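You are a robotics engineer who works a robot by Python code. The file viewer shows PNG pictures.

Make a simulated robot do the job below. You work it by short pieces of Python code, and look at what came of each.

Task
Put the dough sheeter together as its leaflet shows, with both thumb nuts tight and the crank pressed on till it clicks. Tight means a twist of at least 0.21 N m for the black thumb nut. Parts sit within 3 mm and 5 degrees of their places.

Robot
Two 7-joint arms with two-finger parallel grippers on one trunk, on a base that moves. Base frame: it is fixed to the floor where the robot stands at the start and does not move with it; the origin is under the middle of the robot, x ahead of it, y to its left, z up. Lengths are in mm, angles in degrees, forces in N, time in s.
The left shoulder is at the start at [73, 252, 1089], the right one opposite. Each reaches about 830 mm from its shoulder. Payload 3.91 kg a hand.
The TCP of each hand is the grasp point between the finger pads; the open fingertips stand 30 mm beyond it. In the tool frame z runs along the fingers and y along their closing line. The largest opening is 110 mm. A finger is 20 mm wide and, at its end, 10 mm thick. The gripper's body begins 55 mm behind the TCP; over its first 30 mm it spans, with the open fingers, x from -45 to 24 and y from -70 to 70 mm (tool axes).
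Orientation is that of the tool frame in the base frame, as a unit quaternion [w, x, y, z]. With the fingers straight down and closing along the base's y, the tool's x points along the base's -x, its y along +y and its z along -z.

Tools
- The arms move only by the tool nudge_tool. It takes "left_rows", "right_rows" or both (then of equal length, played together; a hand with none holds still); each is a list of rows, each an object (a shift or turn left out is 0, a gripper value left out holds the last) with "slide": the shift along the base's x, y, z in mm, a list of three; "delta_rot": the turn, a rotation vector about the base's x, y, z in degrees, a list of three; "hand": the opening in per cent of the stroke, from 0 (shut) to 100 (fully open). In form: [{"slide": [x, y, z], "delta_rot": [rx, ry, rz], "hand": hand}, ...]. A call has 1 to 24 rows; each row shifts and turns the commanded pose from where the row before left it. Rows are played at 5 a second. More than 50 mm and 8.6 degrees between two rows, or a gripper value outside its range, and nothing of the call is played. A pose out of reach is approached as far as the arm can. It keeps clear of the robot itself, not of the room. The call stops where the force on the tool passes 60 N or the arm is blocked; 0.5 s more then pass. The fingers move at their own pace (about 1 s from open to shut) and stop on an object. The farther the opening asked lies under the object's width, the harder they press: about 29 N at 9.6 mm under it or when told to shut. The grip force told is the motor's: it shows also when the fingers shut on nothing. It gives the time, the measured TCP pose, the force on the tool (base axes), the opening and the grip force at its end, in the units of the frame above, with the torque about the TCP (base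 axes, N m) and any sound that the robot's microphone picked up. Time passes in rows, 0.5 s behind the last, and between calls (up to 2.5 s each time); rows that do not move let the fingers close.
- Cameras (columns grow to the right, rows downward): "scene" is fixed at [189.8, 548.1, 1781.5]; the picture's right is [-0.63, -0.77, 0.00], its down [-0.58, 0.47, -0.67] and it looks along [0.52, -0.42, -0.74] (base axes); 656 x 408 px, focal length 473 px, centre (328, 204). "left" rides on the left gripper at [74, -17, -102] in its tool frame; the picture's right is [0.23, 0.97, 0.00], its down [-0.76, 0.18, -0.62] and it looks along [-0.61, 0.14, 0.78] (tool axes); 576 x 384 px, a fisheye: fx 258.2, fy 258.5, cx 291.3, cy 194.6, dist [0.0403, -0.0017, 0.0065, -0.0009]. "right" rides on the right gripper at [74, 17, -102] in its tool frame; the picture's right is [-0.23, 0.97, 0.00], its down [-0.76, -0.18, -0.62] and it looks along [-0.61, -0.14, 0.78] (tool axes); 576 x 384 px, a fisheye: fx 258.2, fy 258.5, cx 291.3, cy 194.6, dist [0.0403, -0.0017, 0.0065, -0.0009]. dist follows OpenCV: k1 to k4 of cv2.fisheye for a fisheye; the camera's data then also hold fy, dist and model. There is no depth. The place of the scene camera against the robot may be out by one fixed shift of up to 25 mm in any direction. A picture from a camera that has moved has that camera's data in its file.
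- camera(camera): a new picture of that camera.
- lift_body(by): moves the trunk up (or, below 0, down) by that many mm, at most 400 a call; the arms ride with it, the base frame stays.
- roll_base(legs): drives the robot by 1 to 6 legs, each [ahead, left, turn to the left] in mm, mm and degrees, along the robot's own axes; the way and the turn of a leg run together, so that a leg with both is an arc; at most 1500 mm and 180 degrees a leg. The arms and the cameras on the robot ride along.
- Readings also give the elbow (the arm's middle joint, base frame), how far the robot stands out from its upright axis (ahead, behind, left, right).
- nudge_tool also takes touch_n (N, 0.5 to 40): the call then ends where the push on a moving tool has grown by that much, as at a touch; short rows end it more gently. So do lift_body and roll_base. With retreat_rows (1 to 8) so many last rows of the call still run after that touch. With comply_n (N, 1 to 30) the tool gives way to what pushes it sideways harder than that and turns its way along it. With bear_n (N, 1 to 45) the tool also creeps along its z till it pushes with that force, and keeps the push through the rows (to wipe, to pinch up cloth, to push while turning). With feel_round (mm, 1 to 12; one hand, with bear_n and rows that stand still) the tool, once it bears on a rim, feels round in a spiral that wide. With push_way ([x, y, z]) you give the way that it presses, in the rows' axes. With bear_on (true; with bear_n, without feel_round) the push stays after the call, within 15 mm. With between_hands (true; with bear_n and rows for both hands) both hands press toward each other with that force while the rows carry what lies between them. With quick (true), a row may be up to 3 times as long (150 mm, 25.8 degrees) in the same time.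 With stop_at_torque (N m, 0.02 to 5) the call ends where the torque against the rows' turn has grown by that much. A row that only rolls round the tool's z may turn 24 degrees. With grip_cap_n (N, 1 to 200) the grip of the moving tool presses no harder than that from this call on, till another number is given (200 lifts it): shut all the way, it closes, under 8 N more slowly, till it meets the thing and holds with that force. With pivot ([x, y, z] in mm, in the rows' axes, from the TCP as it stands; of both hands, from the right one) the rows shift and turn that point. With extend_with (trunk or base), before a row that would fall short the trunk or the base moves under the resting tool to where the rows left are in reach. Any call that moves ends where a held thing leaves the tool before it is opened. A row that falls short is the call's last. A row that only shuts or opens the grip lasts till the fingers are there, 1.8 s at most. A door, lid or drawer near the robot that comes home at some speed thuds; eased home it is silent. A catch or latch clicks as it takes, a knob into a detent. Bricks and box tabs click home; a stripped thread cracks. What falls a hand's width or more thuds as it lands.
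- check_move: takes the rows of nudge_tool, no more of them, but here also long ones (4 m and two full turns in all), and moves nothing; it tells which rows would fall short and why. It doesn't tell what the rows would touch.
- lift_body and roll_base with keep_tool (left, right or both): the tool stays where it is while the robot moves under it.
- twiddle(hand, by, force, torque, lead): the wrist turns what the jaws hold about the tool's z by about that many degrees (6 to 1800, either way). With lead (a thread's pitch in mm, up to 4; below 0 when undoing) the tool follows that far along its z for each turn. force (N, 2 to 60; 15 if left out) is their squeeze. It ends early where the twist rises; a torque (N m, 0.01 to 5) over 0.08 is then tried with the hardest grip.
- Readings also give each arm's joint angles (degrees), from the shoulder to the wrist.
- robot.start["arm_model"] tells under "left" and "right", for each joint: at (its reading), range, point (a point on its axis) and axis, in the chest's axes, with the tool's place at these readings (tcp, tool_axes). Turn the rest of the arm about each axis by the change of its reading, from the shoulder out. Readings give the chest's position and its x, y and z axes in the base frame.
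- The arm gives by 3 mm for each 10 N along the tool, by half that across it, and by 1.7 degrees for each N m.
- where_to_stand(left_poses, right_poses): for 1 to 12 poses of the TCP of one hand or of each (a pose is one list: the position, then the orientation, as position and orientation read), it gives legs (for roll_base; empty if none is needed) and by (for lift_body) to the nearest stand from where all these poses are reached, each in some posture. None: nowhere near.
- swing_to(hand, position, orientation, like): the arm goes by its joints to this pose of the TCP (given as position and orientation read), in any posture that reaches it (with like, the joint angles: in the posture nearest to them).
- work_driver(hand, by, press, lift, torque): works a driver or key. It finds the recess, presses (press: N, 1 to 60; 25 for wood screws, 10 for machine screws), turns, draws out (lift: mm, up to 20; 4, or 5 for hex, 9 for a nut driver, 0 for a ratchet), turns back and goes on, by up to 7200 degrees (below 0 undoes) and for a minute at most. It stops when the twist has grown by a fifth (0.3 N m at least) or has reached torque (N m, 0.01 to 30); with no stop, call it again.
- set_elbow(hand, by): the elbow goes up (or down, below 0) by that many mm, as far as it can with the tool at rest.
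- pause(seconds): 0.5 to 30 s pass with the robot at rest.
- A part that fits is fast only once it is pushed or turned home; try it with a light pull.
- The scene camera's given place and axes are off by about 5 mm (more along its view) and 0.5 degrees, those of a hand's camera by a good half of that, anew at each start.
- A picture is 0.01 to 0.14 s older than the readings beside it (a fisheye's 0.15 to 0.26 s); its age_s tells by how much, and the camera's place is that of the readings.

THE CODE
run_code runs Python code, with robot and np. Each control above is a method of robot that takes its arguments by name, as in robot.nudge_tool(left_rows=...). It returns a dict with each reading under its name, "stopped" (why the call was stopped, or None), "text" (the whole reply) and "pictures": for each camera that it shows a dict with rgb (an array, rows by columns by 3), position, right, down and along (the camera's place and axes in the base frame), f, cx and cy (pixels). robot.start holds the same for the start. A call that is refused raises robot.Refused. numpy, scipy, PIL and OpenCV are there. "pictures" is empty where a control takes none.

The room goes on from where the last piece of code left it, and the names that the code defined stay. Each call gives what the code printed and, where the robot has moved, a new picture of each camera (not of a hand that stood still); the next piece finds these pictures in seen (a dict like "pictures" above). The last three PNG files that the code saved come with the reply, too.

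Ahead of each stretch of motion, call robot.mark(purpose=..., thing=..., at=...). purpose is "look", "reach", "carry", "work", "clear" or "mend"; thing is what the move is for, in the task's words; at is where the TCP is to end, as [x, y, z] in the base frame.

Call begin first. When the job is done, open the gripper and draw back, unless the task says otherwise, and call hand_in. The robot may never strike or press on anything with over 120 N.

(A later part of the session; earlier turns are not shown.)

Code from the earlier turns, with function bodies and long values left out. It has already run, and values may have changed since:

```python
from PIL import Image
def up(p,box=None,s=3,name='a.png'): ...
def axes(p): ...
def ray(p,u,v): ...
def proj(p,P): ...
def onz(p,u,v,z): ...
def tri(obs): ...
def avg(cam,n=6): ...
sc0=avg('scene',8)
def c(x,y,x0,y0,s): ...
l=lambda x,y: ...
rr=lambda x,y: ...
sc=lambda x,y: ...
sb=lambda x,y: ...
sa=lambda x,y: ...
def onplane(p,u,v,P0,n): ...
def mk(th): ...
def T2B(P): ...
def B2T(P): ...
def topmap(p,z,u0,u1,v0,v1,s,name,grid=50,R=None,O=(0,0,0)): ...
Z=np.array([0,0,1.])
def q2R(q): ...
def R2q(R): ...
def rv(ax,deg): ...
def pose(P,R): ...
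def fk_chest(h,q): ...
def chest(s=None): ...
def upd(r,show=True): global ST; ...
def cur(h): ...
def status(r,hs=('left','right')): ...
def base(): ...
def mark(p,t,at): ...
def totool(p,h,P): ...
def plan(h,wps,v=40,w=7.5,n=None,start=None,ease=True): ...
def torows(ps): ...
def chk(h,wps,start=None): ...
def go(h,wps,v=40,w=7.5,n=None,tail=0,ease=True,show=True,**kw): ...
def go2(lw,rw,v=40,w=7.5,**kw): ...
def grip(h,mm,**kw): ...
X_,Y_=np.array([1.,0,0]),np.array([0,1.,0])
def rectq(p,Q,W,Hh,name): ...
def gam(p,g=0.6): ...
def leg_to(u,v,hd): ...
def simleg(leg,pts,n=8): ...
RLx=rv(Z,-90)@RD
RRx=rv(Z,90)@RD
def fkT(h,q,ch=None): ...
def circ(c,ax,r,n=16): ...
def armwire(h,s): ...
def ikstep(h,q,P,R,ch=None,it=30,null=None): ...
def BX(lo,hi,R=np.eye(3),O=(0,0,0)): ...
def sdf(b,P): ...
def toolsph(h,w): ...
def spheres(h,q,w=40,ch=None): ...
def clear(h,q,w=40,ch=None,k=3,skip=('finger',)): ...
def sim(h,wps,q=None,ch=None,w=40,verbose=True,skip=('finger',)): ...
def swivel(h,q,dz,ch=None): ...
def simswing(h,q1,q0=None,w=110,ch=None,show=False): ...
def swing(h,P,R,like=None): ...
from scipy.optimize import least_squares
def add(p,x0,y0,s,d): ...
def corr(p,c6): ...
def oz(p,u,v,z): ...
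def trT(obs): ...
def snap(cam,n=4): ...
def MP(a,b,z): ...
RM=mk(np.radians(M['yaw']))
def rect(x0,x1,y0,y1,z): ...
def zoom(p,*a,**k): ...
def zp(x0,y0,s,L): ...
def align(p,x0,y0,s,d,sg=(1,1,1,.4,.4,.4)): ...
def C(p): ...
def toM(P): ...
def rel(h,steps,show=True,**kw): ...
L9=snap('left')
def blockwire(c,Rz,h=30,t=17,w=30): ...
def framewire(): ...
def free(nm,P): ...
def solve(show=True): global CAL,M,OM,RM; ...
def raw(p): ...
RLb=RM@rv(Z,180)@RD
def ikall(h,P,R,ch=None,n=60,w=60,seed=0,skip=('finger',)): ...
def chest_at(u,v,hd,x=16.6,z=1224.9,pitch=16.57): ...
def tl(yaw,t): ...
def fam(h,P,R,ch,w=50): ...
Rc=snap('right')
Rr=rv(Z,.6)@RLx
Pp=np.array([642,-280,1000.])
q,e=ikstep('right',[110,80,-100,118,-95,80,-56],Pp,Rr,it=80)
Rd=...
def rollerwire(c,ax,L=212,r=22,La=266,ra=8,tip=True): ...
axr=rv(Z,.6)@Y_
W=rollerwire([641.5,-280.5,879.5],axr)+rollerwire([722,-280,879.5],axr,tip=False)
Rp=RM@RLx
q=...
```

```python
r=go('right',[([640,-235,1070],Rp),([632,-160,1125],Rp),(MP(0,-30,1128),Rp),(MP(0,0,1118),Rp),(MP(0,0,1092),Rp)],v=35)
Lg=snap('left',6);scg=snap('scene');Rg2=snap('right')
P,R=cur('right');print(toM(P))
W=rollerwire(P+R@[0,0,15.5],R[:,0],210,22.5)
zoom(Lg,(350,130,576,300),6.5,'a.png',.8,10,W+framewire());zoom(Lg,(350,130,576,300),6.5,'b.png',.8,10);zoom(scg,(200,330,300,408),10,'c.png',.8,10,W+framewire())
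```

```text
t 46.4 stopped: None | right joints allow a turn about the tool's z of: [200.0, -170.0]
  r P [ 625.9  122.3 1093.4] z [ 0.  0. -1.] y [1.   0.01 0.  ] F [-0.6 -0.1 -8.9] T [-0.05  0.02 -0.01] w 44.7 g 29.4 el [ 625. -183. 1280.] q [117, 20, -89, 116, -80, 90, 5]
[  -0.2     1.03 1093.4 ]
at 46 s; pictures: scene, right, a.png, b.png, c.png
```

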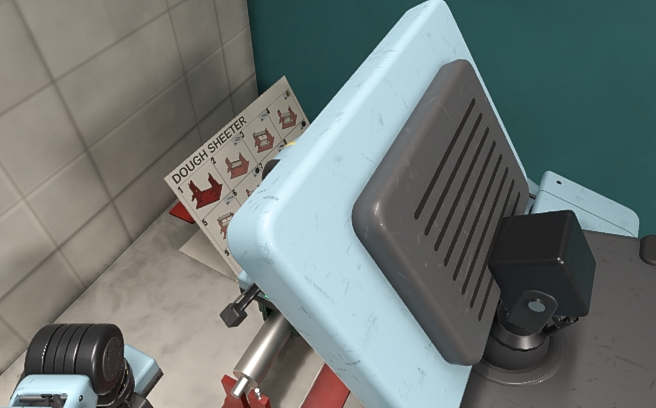

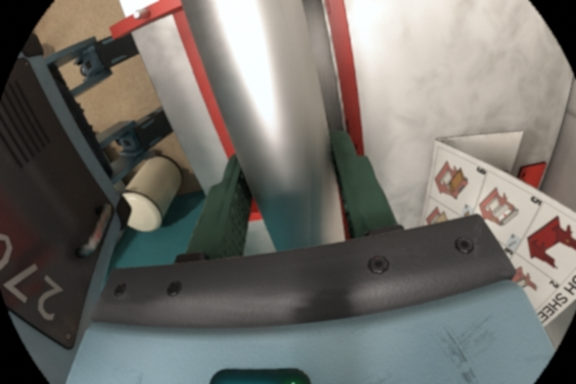

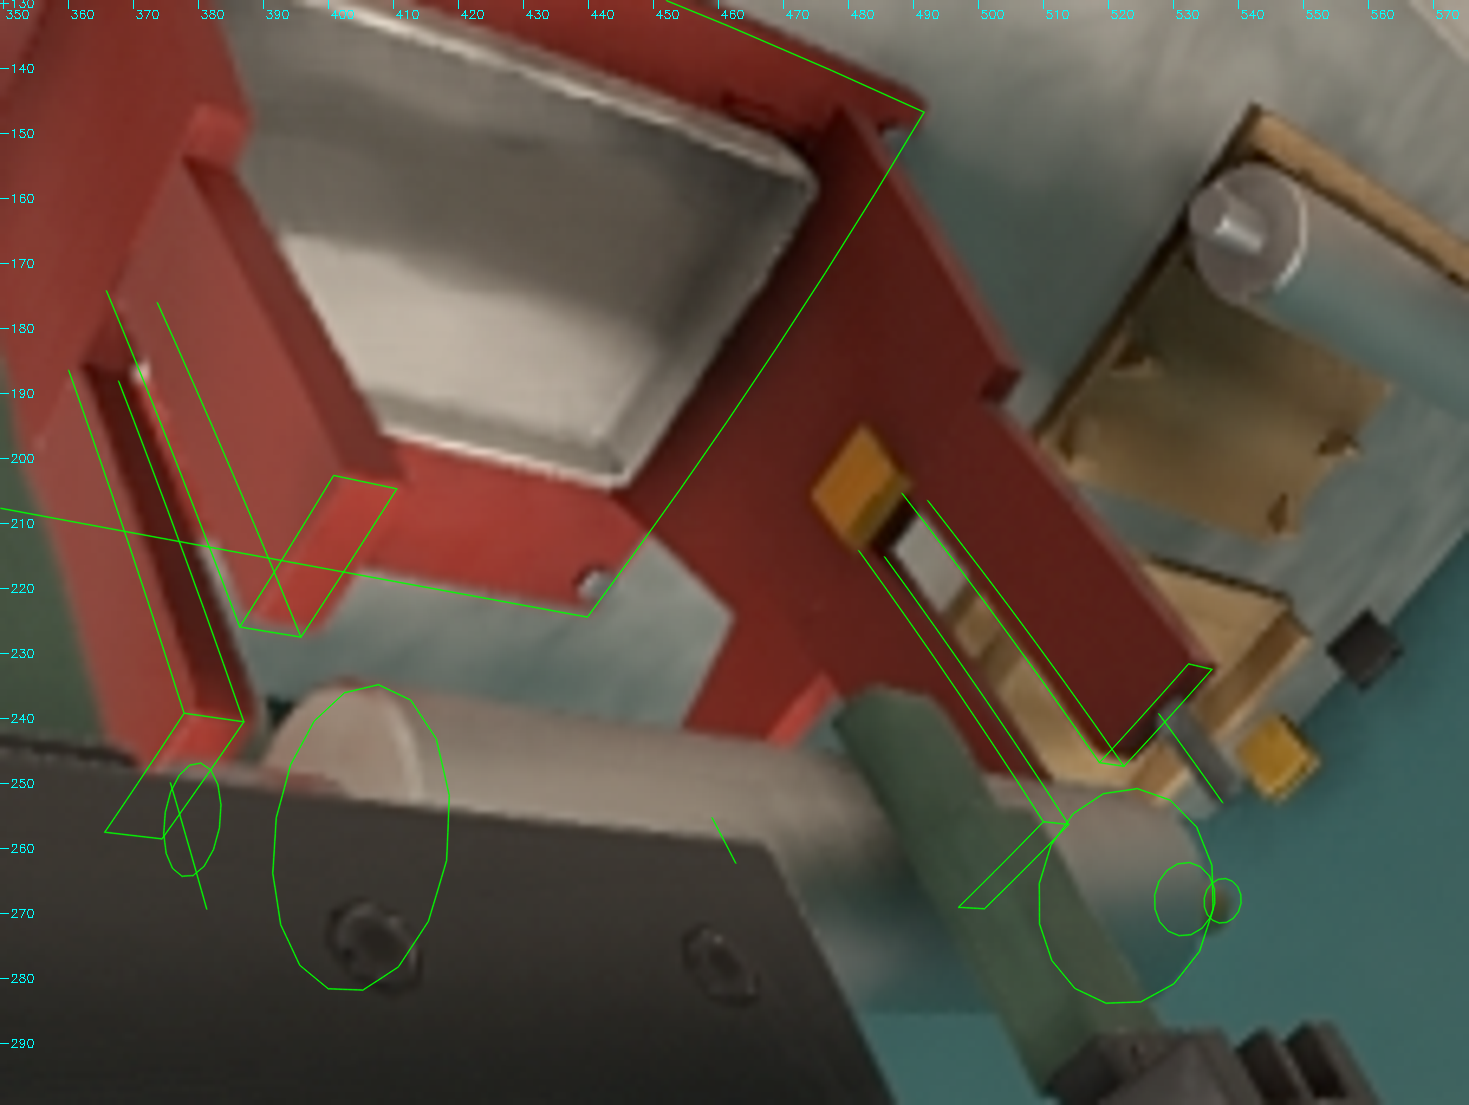

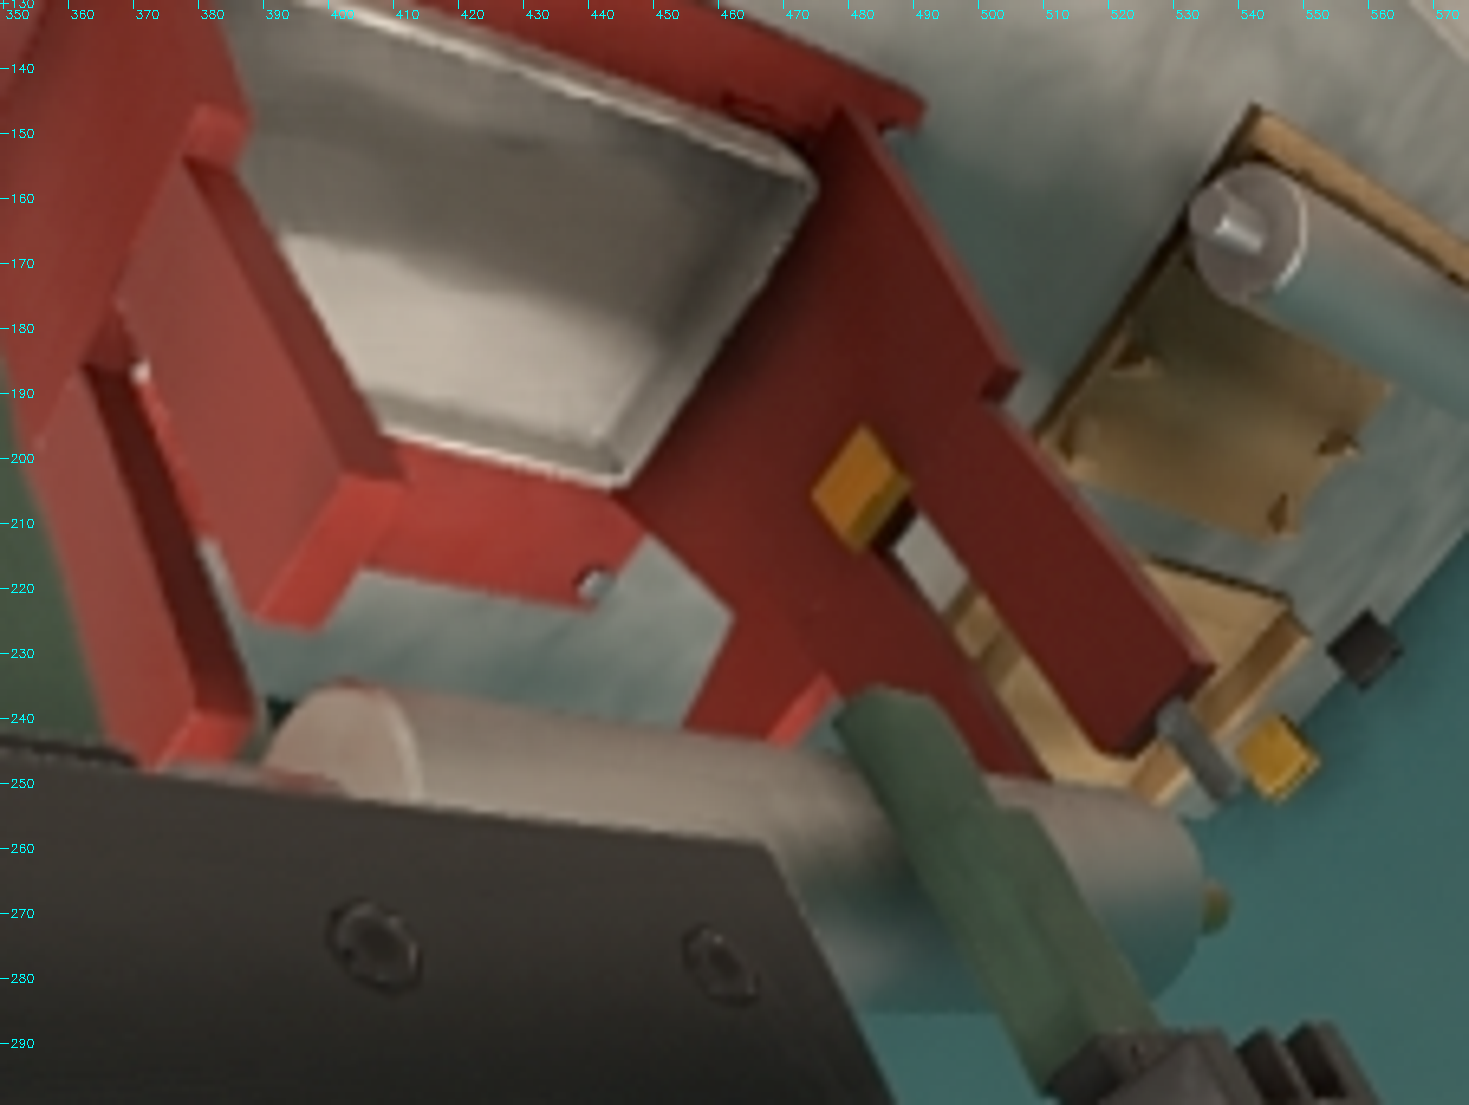

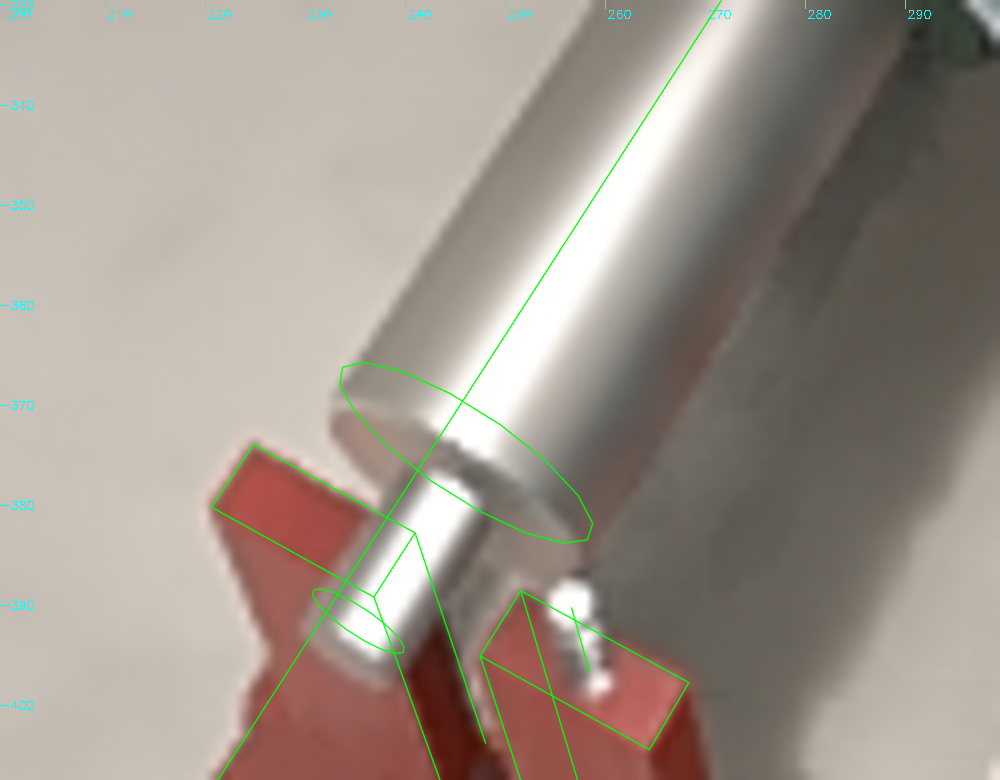

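```python
LgF={'po,bo,zt':(341,475),'po,bi,zt':(407,482),'sl,bo,zt':(252,622),'sl,bi,zt':(316,633),'-sl,bo,zt':(194,709),'-sl,bi,zt':(256,718),'sh,bo,zs':(203,100),'sh,bi,zs':(253,113),'-sl,bo,zs':(79,364),'po,-bo,zt':(1217,667),'sl,-bo,zt':(1128,760),'sl,-bi,zt':(1102,754),'sh,-bo,zs':(1021,374),'a1,-pb,zp':(927,106),'st,-bm,zst':(1226,793)}
align(Lg,350,130,6.5,LgF)
def curvedist(p,curve,uvs):
    q=proj(p,T2B(curve));a=q[:-1];d=q[1:]-a;out=[]
    for uv in uvs:
        t=np.clip(((uv-a)*d).sum(1)/np.maximum((d*d).sum(1),1e-9),0,1);e=uv-(a+t[:,None]*d);n=np.linalg.norm(e,axis=1);i=n.argmin()
        out.append(n[i]*np.sign(d[i,0]*e[i,1]-d[i,1]*e[i,0]))
    return out
def cyldist(p,c,ax,r,uvs):
    o=B2T(p['position']);out=[]
    for uv in uvs:
        d=B2T(ray(p,*uv));n=np.cross(d,ax);n/=np.linalg.norm(n);out.append((abs((c-o)@n)-r)/np.linalg.norm(c-o)*p['f'])
    return out
def fitroller(circs,sils,c0):
    def f(x):
        c=MP(*x[:3]);ax=RM@rv(Z,x[3])@rv(X_,x[4])@Y_;out=[]
        for p,b,r,uv in circs: out+=curvedist(C(p),circ(c+b*ax,ax,r,72),np.array(uv))
        for p,r,uv in sils: out+=cyldist(C(p),c,ax,r,uv)
        return np.r_[np.array(out)/.5,(x-np.r_[c0,0,0])/[3,4,3,1,1.5]]
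    s=least_squares(f,np.r_[c0,0,0],loss='soft_l1');print('roller',s.x,'rms',np.sqrt((s.fun[:-5]**2).mean())*.5,'sd',np.sqrt(np.diag(np.linalg.inv(s.jac.T@s.jac))));return s.x
zl=lambda L:zp(350,130,6.5,L);zs_=lambda L:zp(200,330,10,L)
c0=toM(P+R@[0,0,15.5]);print(c0)
x=fitroller([(Lg,105,21.8,zl([(268,760),(295,712),(335,685),(385,705),(408,760),(412,795)])),(Lg,-104.3,22.5,zl([(1160,807),(1190,845),(1202,895),(1192,955),(1160,992)])),(scg,104.5,22.2,zs_([(331,425),(375,483),(540,580),(578,570),(375,412),(450,440),(530,495)])),(scg,132.5,8,zs_([(305,632),(345,672),(392,683)]))],
 [(Lg,22.5,zl([(450,697),(600,717),(750,743),(1050,780)])),(scg,22.5,zs_([(592,0),(470,190),(360,362)]))],c0)
ax=RM@rv(Z,x[3])@rv(X_,x[4])@Y_;W=rollerwire(MP(*x[:3]),ax,210,22.5)
zoom(Lg,(350,130,576,300),6.5,'a.png',.8,10,W+framewire());zoom(scg,(200,330,300,408),10,'c.png',.8,10,W)
```

```text
align [-2.15 -0.63  0.18  0.3  -0.04 -0.03] rms 0.421820358306324
[  -0.15    1.07 1077.9 ]
roller [  -1.87    7.19 1078.73    0.26   -0.63] rms 0.25120057504025306 sd [0.29 0.28 0.34 0.15 0.19]
at 46 s; pictures: a.png, c.png
```

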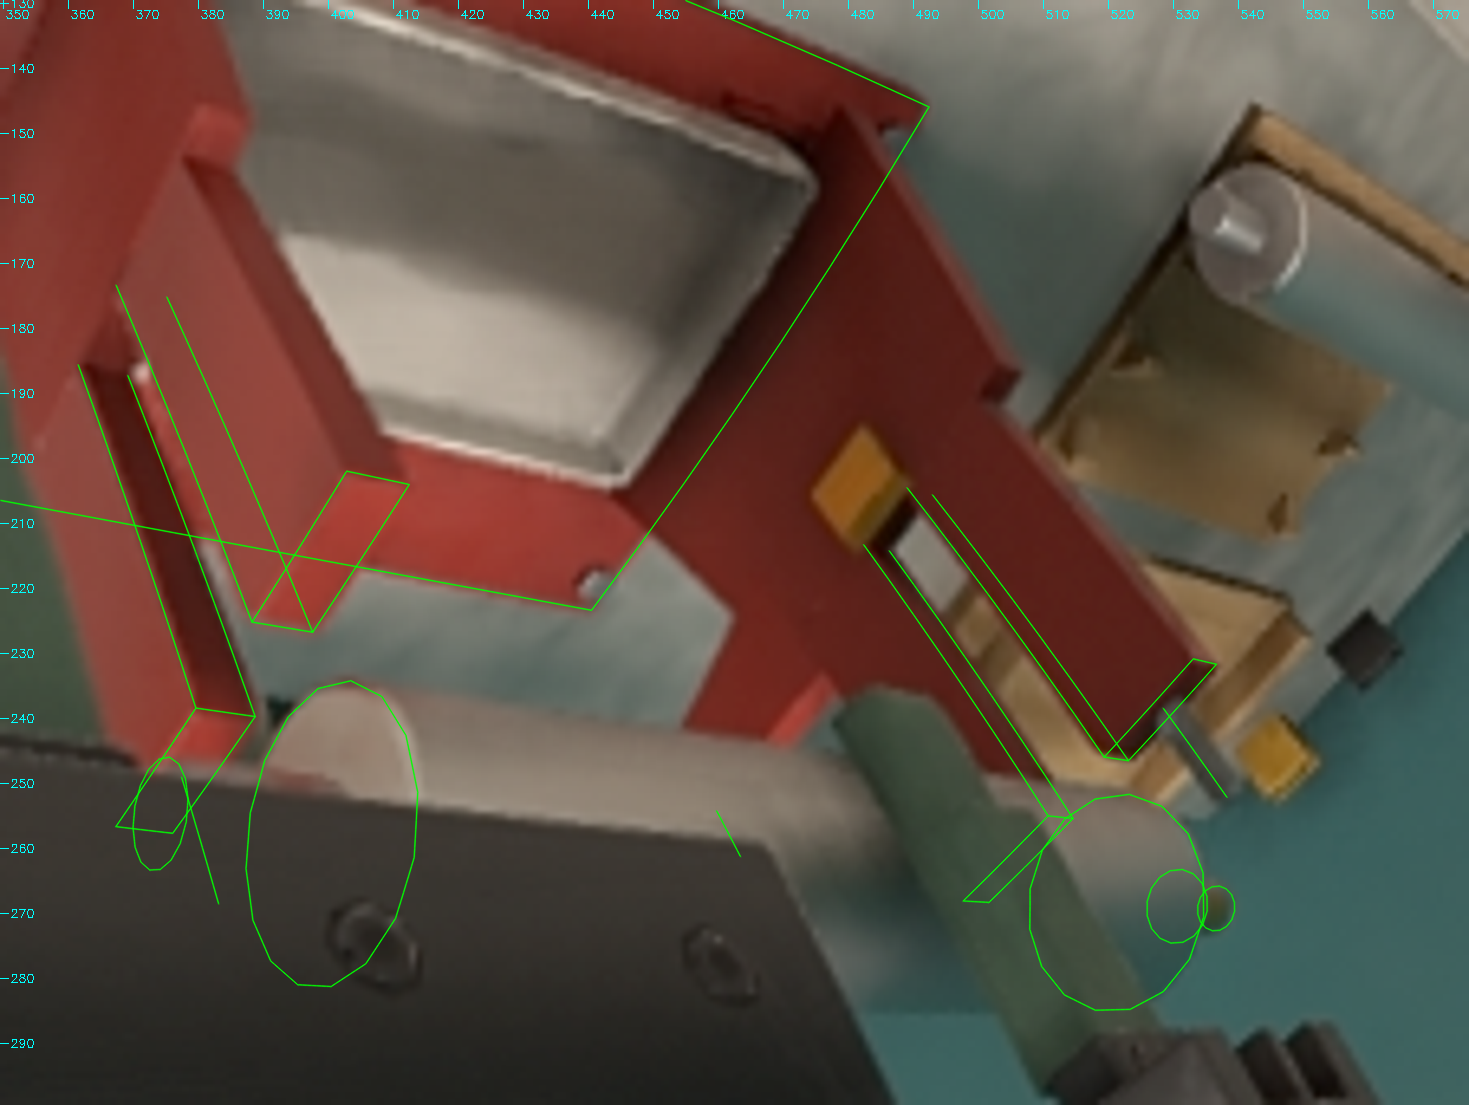

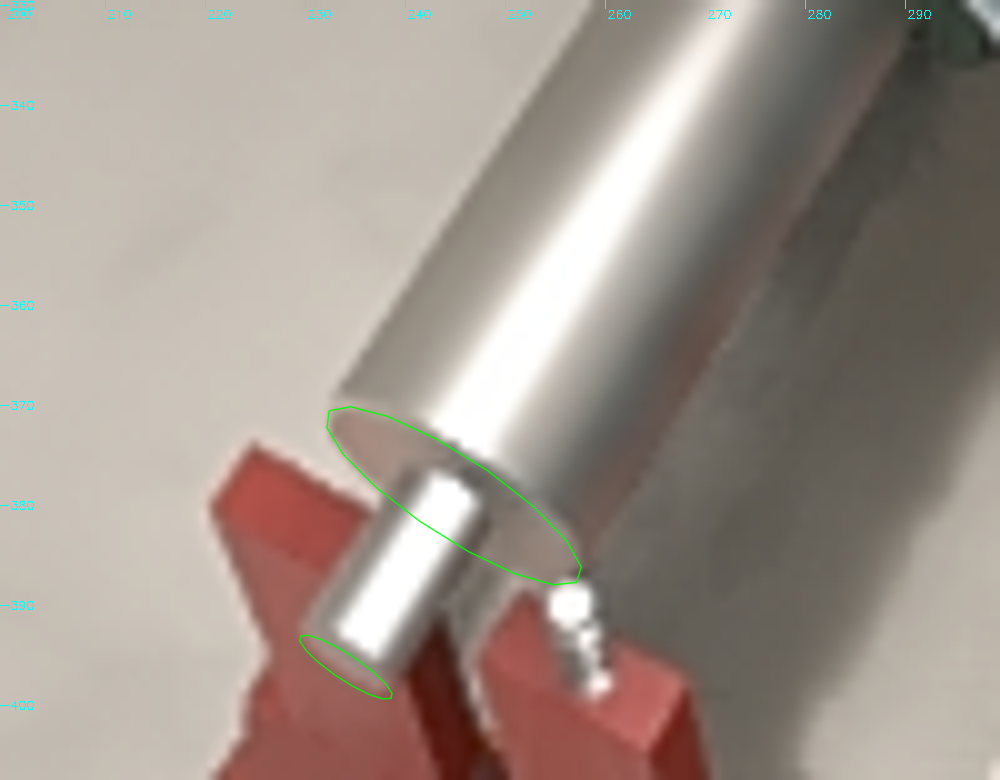

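```python
r=rel('right',[(1,-3.6,-3,None,(.3,0,-.12)),(.9,-3.6,-3,None,(.3,0,-.12))]+[(0,0,-4)]*7+[(0,0,-5)]*8,touch_n=6)
Lh=snap('left',6);sch=snap('scene');Lh['adj']=Lg['adj']
P1,R1_=cur('right');print(toM(P1))
ch_=MP(*x[:3])+P1-P;print(toM(ch_))
W=rollerwire(MP(0,0,ch_[2]),RM@Y_,210,22.5)
zoom(Lh,(350,130,576,300),6.5,'a.png',.8,10,W+framewire());zoom(Lh,(350,130,576,300),6.5,'b.png',.8,10);zoom(sch,(200,330,300,408),10,'c.png',.8,10,W)
```

```text
t 50.3 stopped: None | right joints allow a turn about the tool's z of: [170.0, -170.0]
  r P [ 627.5  114.6 1017.7] z [-0.    0.01 -1.  ] y [ 1.    0.01 -0.  ] F [-1.4  0.5 -9.4] T [-0.14  0.07  0.32] w 44.7 g 28.4 el [ 627. -193. 1234.] q [110, 22, -96, 117, -89, 84, 5]
[   1.33   -6.64 1017.7 ]
[  -0.33   -0.48 1003.03]
at 50 s; pictures: scene, right, a.png, b.png, c.png
```

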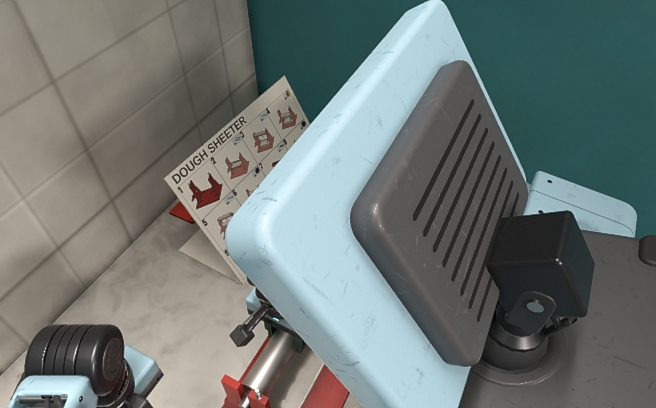

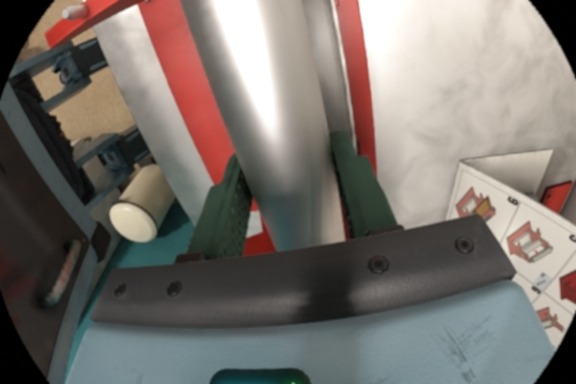

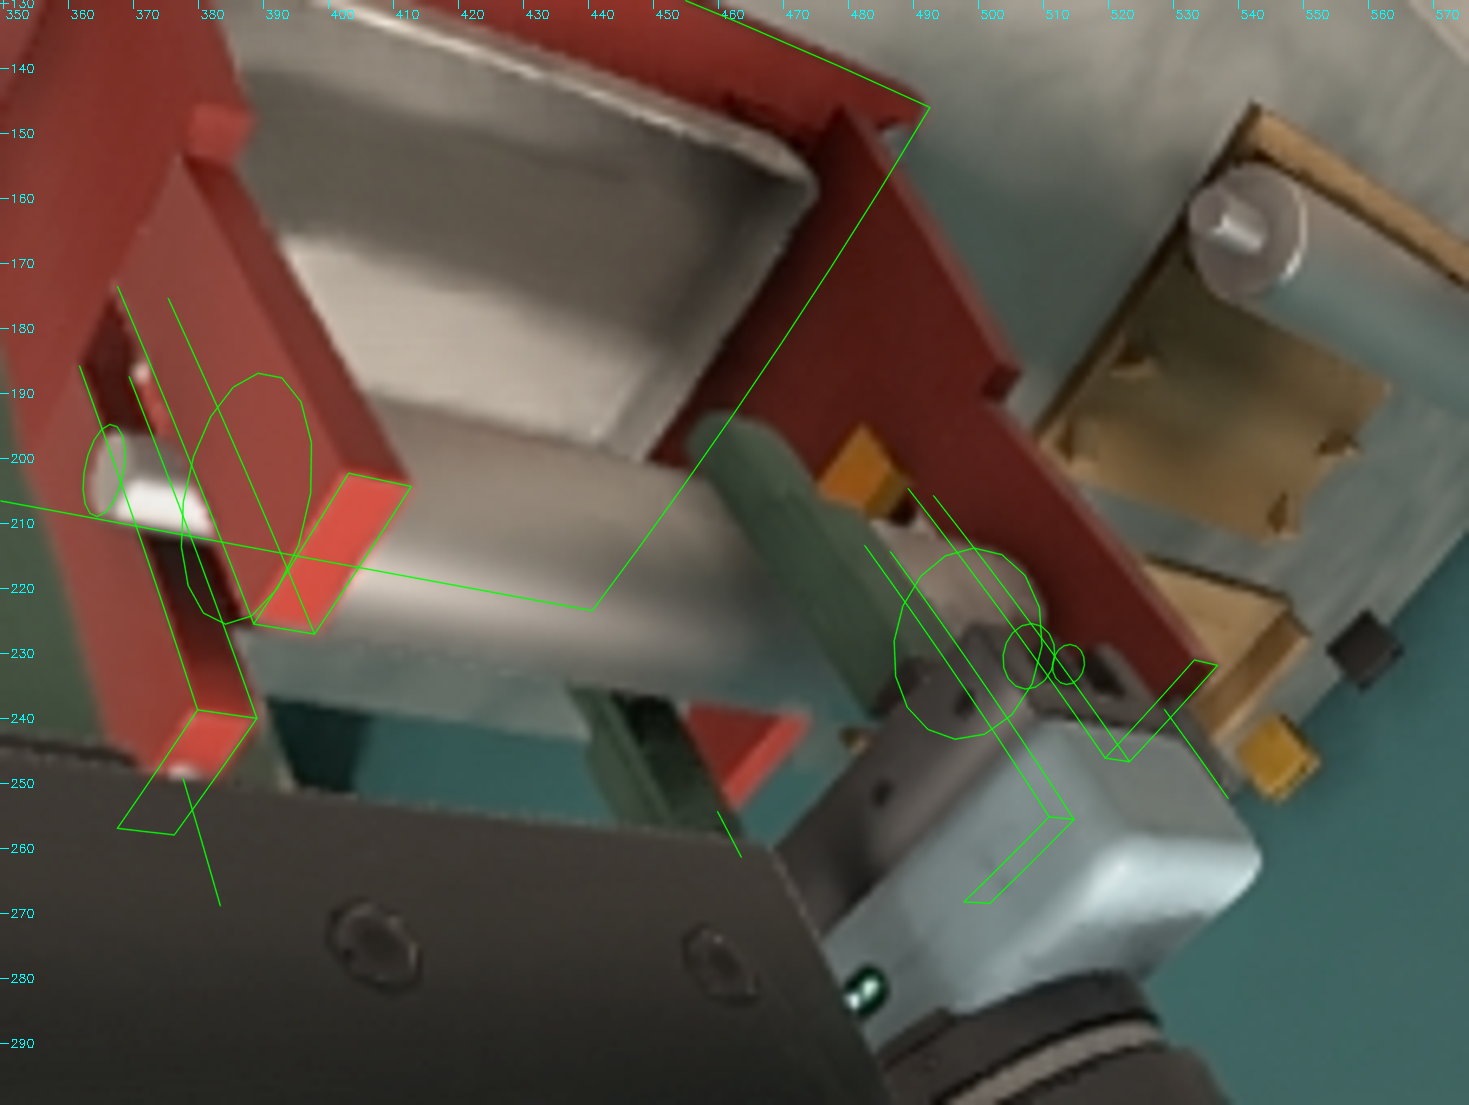

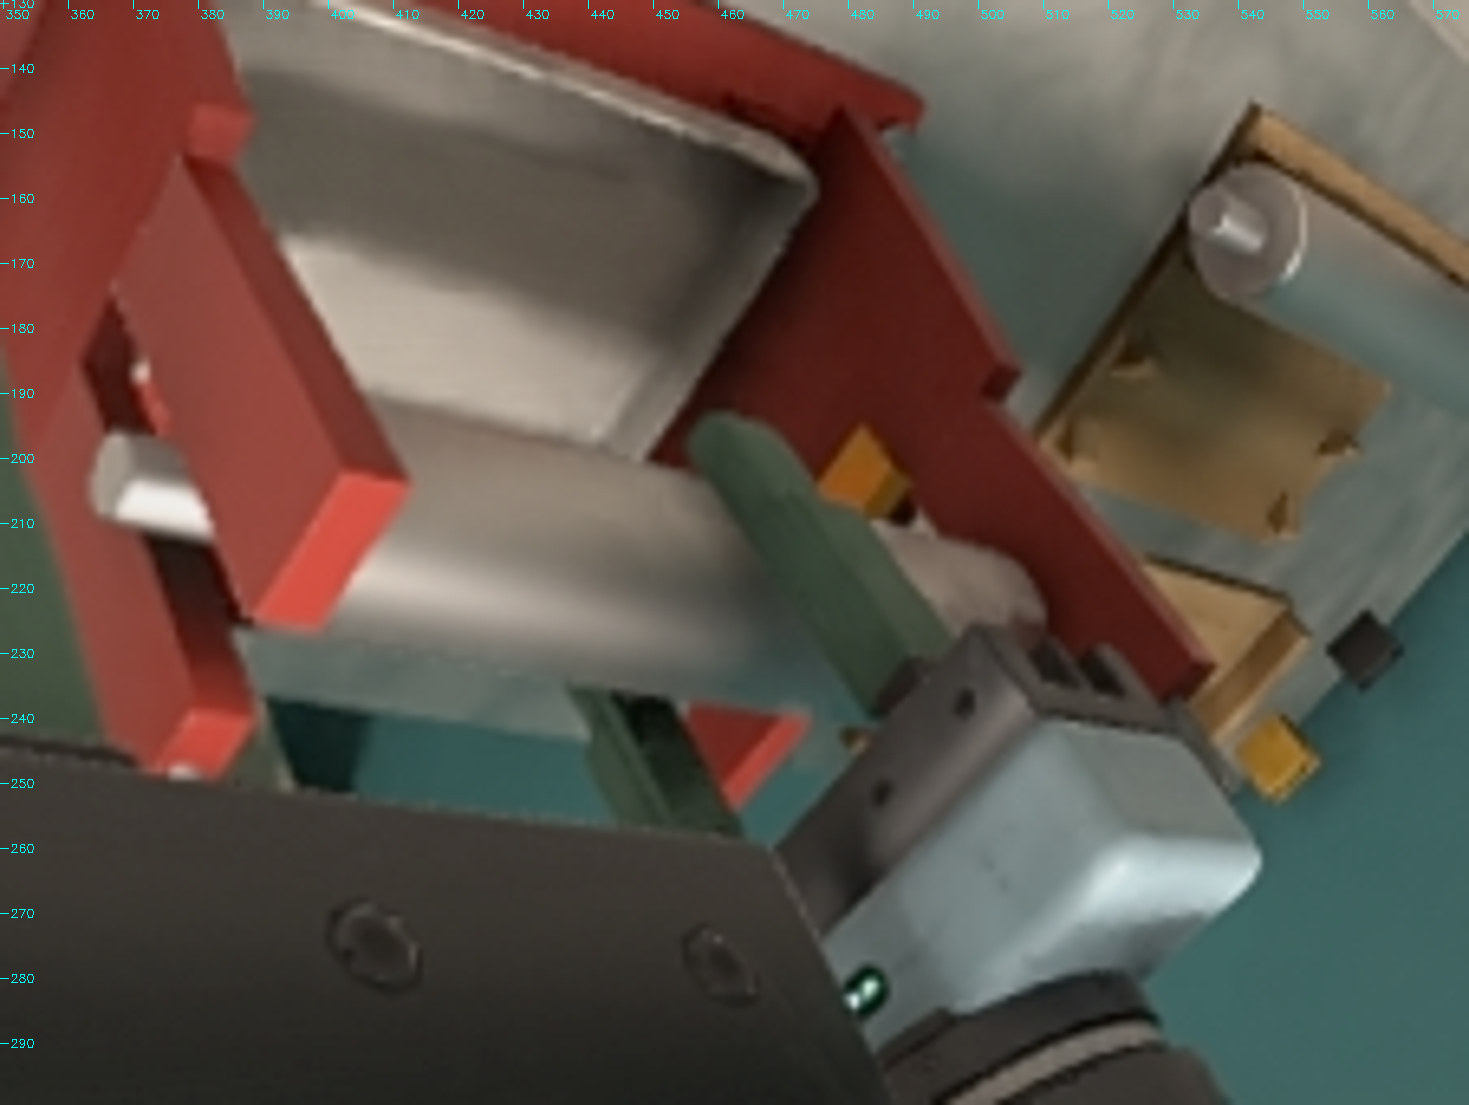

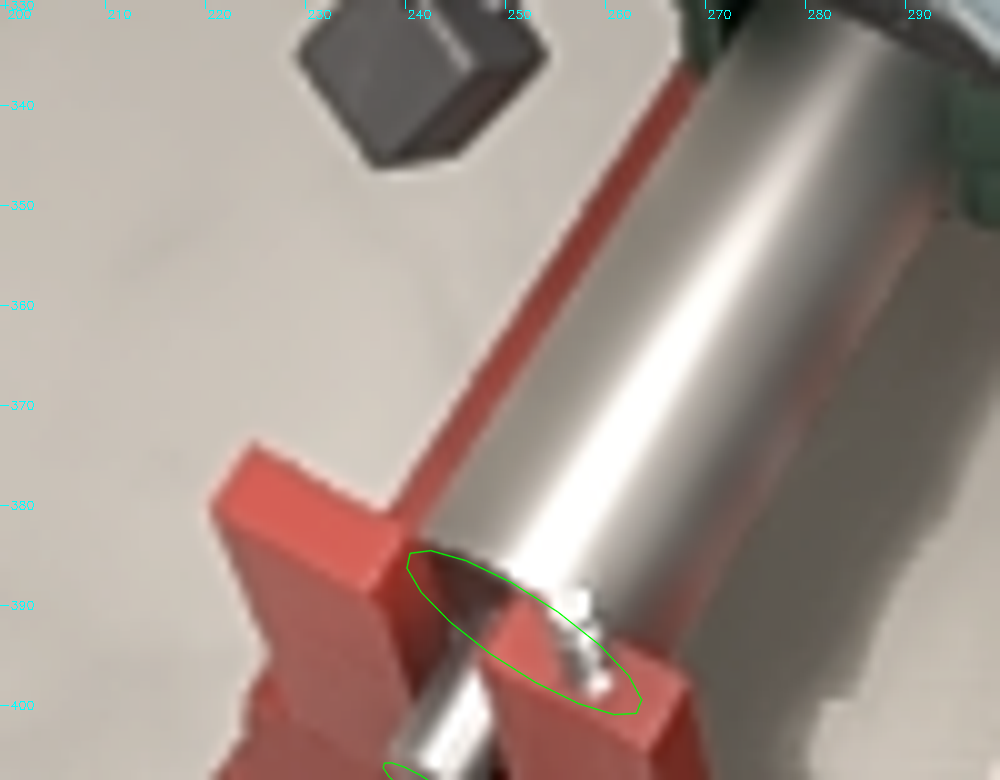

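```python
r=rel('right',[(-.1,.5,-4,None,(-.1,0,.3)),(-.1,.5,-4,None,(-.1,0,.3))]+[(0,0,-4)]*6+[(0,0,-2)]*7,touch_n=10)
P1,R1_=cur('right');print(toM(MP(*x[:3])+P1-P))
```

```text
t 53.7 stopped: stopped in row 15 (right hand): the force on the tool changed by as much as was asked; the commanded pose now lies on the row's line, as far along as the tool got | right joints allow a turn about the tool's z of: [170.0, -170.0] / stopped in row 15 (right hand): the force on the tool changed by as much as was asked; the commanded pose now lies on the row's line, as far along as the tool got
  r P [627.4 115.4 979.8] z [-0.    0.01 -1.  ] y [ 1.    0.01 -0.  ] F [-0.8 -0.1 -8.9] T [-0.05  0.01 -0.21] w 44.7 g 28.8 el [ 629. -189. 1212.] q [106, 21, -99, 116, -94, 82, 5]
[ -0.41   0.32 965.13]
at 54 s; pictures: scene, right
```

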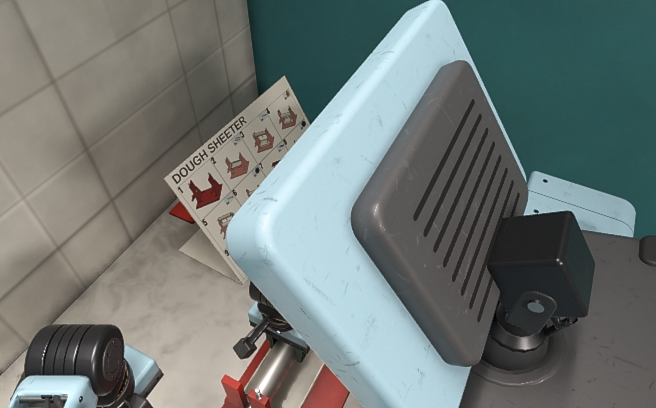

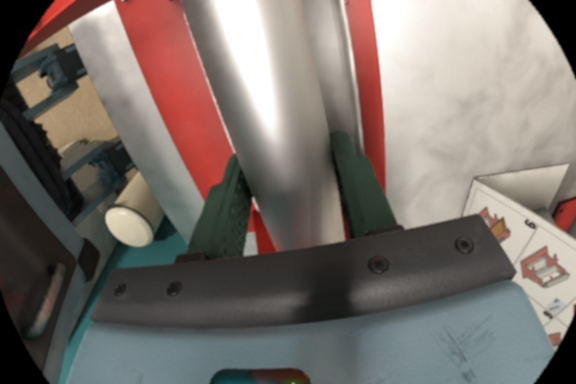

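```python
r=rel('right',[(0,0,-2.2,None,(0,0,-.25)),(0,0,0)])
mark('clear','roller with the brass end',MP(0,0,1125))
r=grip('right',62)
P,R=cur('right')
Rw=tl(0,25);Pb=np.array([503,-531,871.])-20*Rw[:,2];print(Pb)
wp=[(P+[0,-5,110],R),([615,20,1135],R),([590,-120,1120],R),([520,-420,1010],Rw),(Pb-65*Rw[:,2],Rw)]
q=sim('right',wp,w=62,skip=())
```

```text
t 54.1 stopped: None | right joints allow a turn about the tool's z of: [170.0, -170.0]
  r P [627.4 115.4 979.7] z [-0.    0.01 -1.  ] y [ 1.    0.01 -0.  ] F [-0.6 -1.1 -0.8] T [-0.13  0.03 -0.18] w 44.7 g 28.4 el [ 629. -189. 1212.] q [106, 21, -99, 116, -94, 82, 5]
t 55.1 stopped: None | right joints allow a turn about the tool's z of: [170.0, -170.0]
  r P [627.8 115.4 979.9] z [-0.    0.01 -1.  ] y [ 1.    0.01 -0.  ] F [0.1 0.3 0.2] T [ 0.    0.01 -0.02] w 61.7 g 0.1 el [ 629. -189. 1212.] q [106, 21, -99, 116, -94, 82, 5]
[ 503.   -522.55  889.13]
r [628.0, 110.0, 1090.0] q [116, 22, -89, 116, -80, 90, 3] err 0.2 el [620.0, -199.0, 1276.0] path (45, 'cam', 'studL') end [(91, 'box', 'studR'), (91, 'finger', 'cheekR')]
r [615.0, 20.0, 1135.0] q [121, 39, -85, 125, -73, 95, -3] err 0.2 el [575.0, -285.0, 1290.0] path (30, 'finger', 'studR') end [(31, 'finger', 'studR'), (56, 'finger', 'cheekR')]
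r [590.0, -120.0, 1120.0] q [119, 67, -84, 135, -74, 98, -21] err 0.0 el [458.0, -395.0, 1257.0] path (28, 'finger', 'studR') end [(101, 'elbow', 'side'), (115, 'finger', 'studR')]
r [520.0, -420.0, 1010.0] q [106, 109, -98, 130, -118, 93, -68] err 0.0 el [225.0, -424.0, 1216.0] path (62, 'elbow', 'side') end [(72, 'elbow', 'side'), (89, 'finger', 'rollers')]
r [503.0, -495.0, 948.0] q [103, 111, -106, 117, -123, 77, -76] err 0.0 el [210.0, -420.0, 1217.0] path (46, 'finger', 'side') end [(46, 'finger', 'side'), (65, 'finger', 'table')]
at 55 s; pictures: scene, right
```

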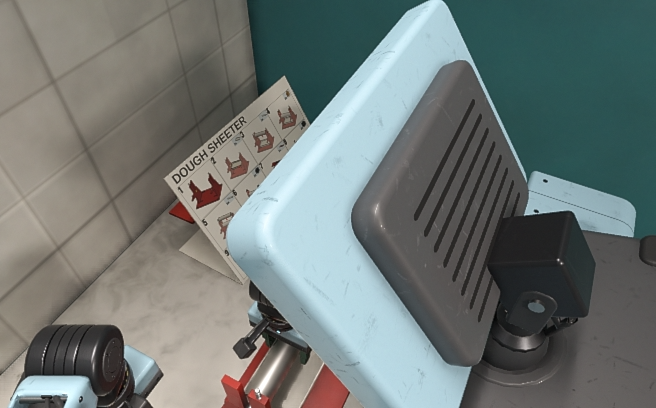

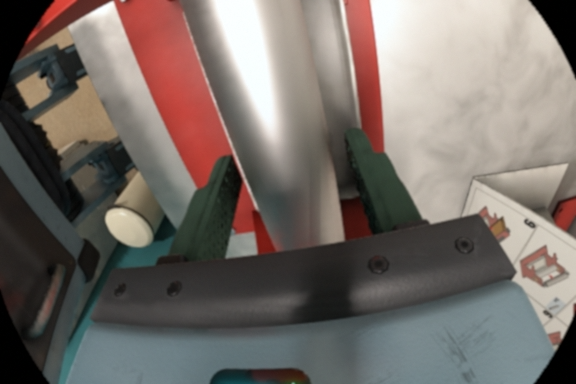

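```python
def both(lrows,rrows,**kw):
    n=max(len(lrows),len(rrows));lrows=lrows+[{}]*(n-len(lrows));rrows=rrows+[{}]*(n-len(rrows))
    for i in range(0,n,24):
        r=upd(robot.nudge_tool(left_rows=lrows[i:i+24],right_rows=rrows[i:i+24],**kw),False)
        if r['stopped']: break
    status(r);return r
wp[-1]=wp[-1]+(50,);wp[-2]=wp[-2]+(50,)
rr_=torows(plan('right',wp,42));lr_=torows(plan('left',[(MP(8,120,1116),RLb),(MP(1,117,1110),RLb)],22))
print(len(rr_),len(lr_))
mark('reach','brass block',Pb)
r=both([{}]*(len(rr_)-len(lr_))+lr_,rr_)
Li=snap('left',6);Ri=snap('right',6);sci=snap('scene')
a=zoom(Li,(250,90,350,230),7,None,.7,10,framewire());b=zoom(Li,(250,90,350,230),7,None,.7,10);Image.fromarray(np.hstack([a,b])).save('a.png')
zoom(Ri,(220,40,460,180),6,'b.png',.7,10,blockwire([503,-531,850.6],np.eye(3),30,18))
P,R=cur('left');zoom(sci,(200,330,300,408),10,'c.png',.8,10,blockwire(P-[0,0,50.4],RM,30,18))
```

```text
20 8
t 59.6 stopped: None | left joints allow a turn about the tool's z of: [80.0, -290.0] / right joints allow a turn about the tool's z of: [280.0, -100.0]
  l P [ 626.3  239.6 1111.6] z [ 0. -0. -1.] y [ 0.01 -1.    0.  ] F [-0.3  0.  -0.8] T [-0.04 -0.05 -0.01] w 18.1 g 28.4 el [ 578.  538. 1359.] q [135, 29, -106, 121, 112, -76, -93]
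  r P [ 501.4 -493.8  946.2] z [ 0.01 -0.42 -0.91] y [1.   0.   0.01] F [-0.6  0.5 -0.2] T [0.03 0.02 0.01] w 49.7 g 0.1 el [ 206. -419. 1222.] q [103, 112, -106, 118, -124, 76, -76]
at 60 s; pictures: scene, right, left, a.png, b.png, c.png
```

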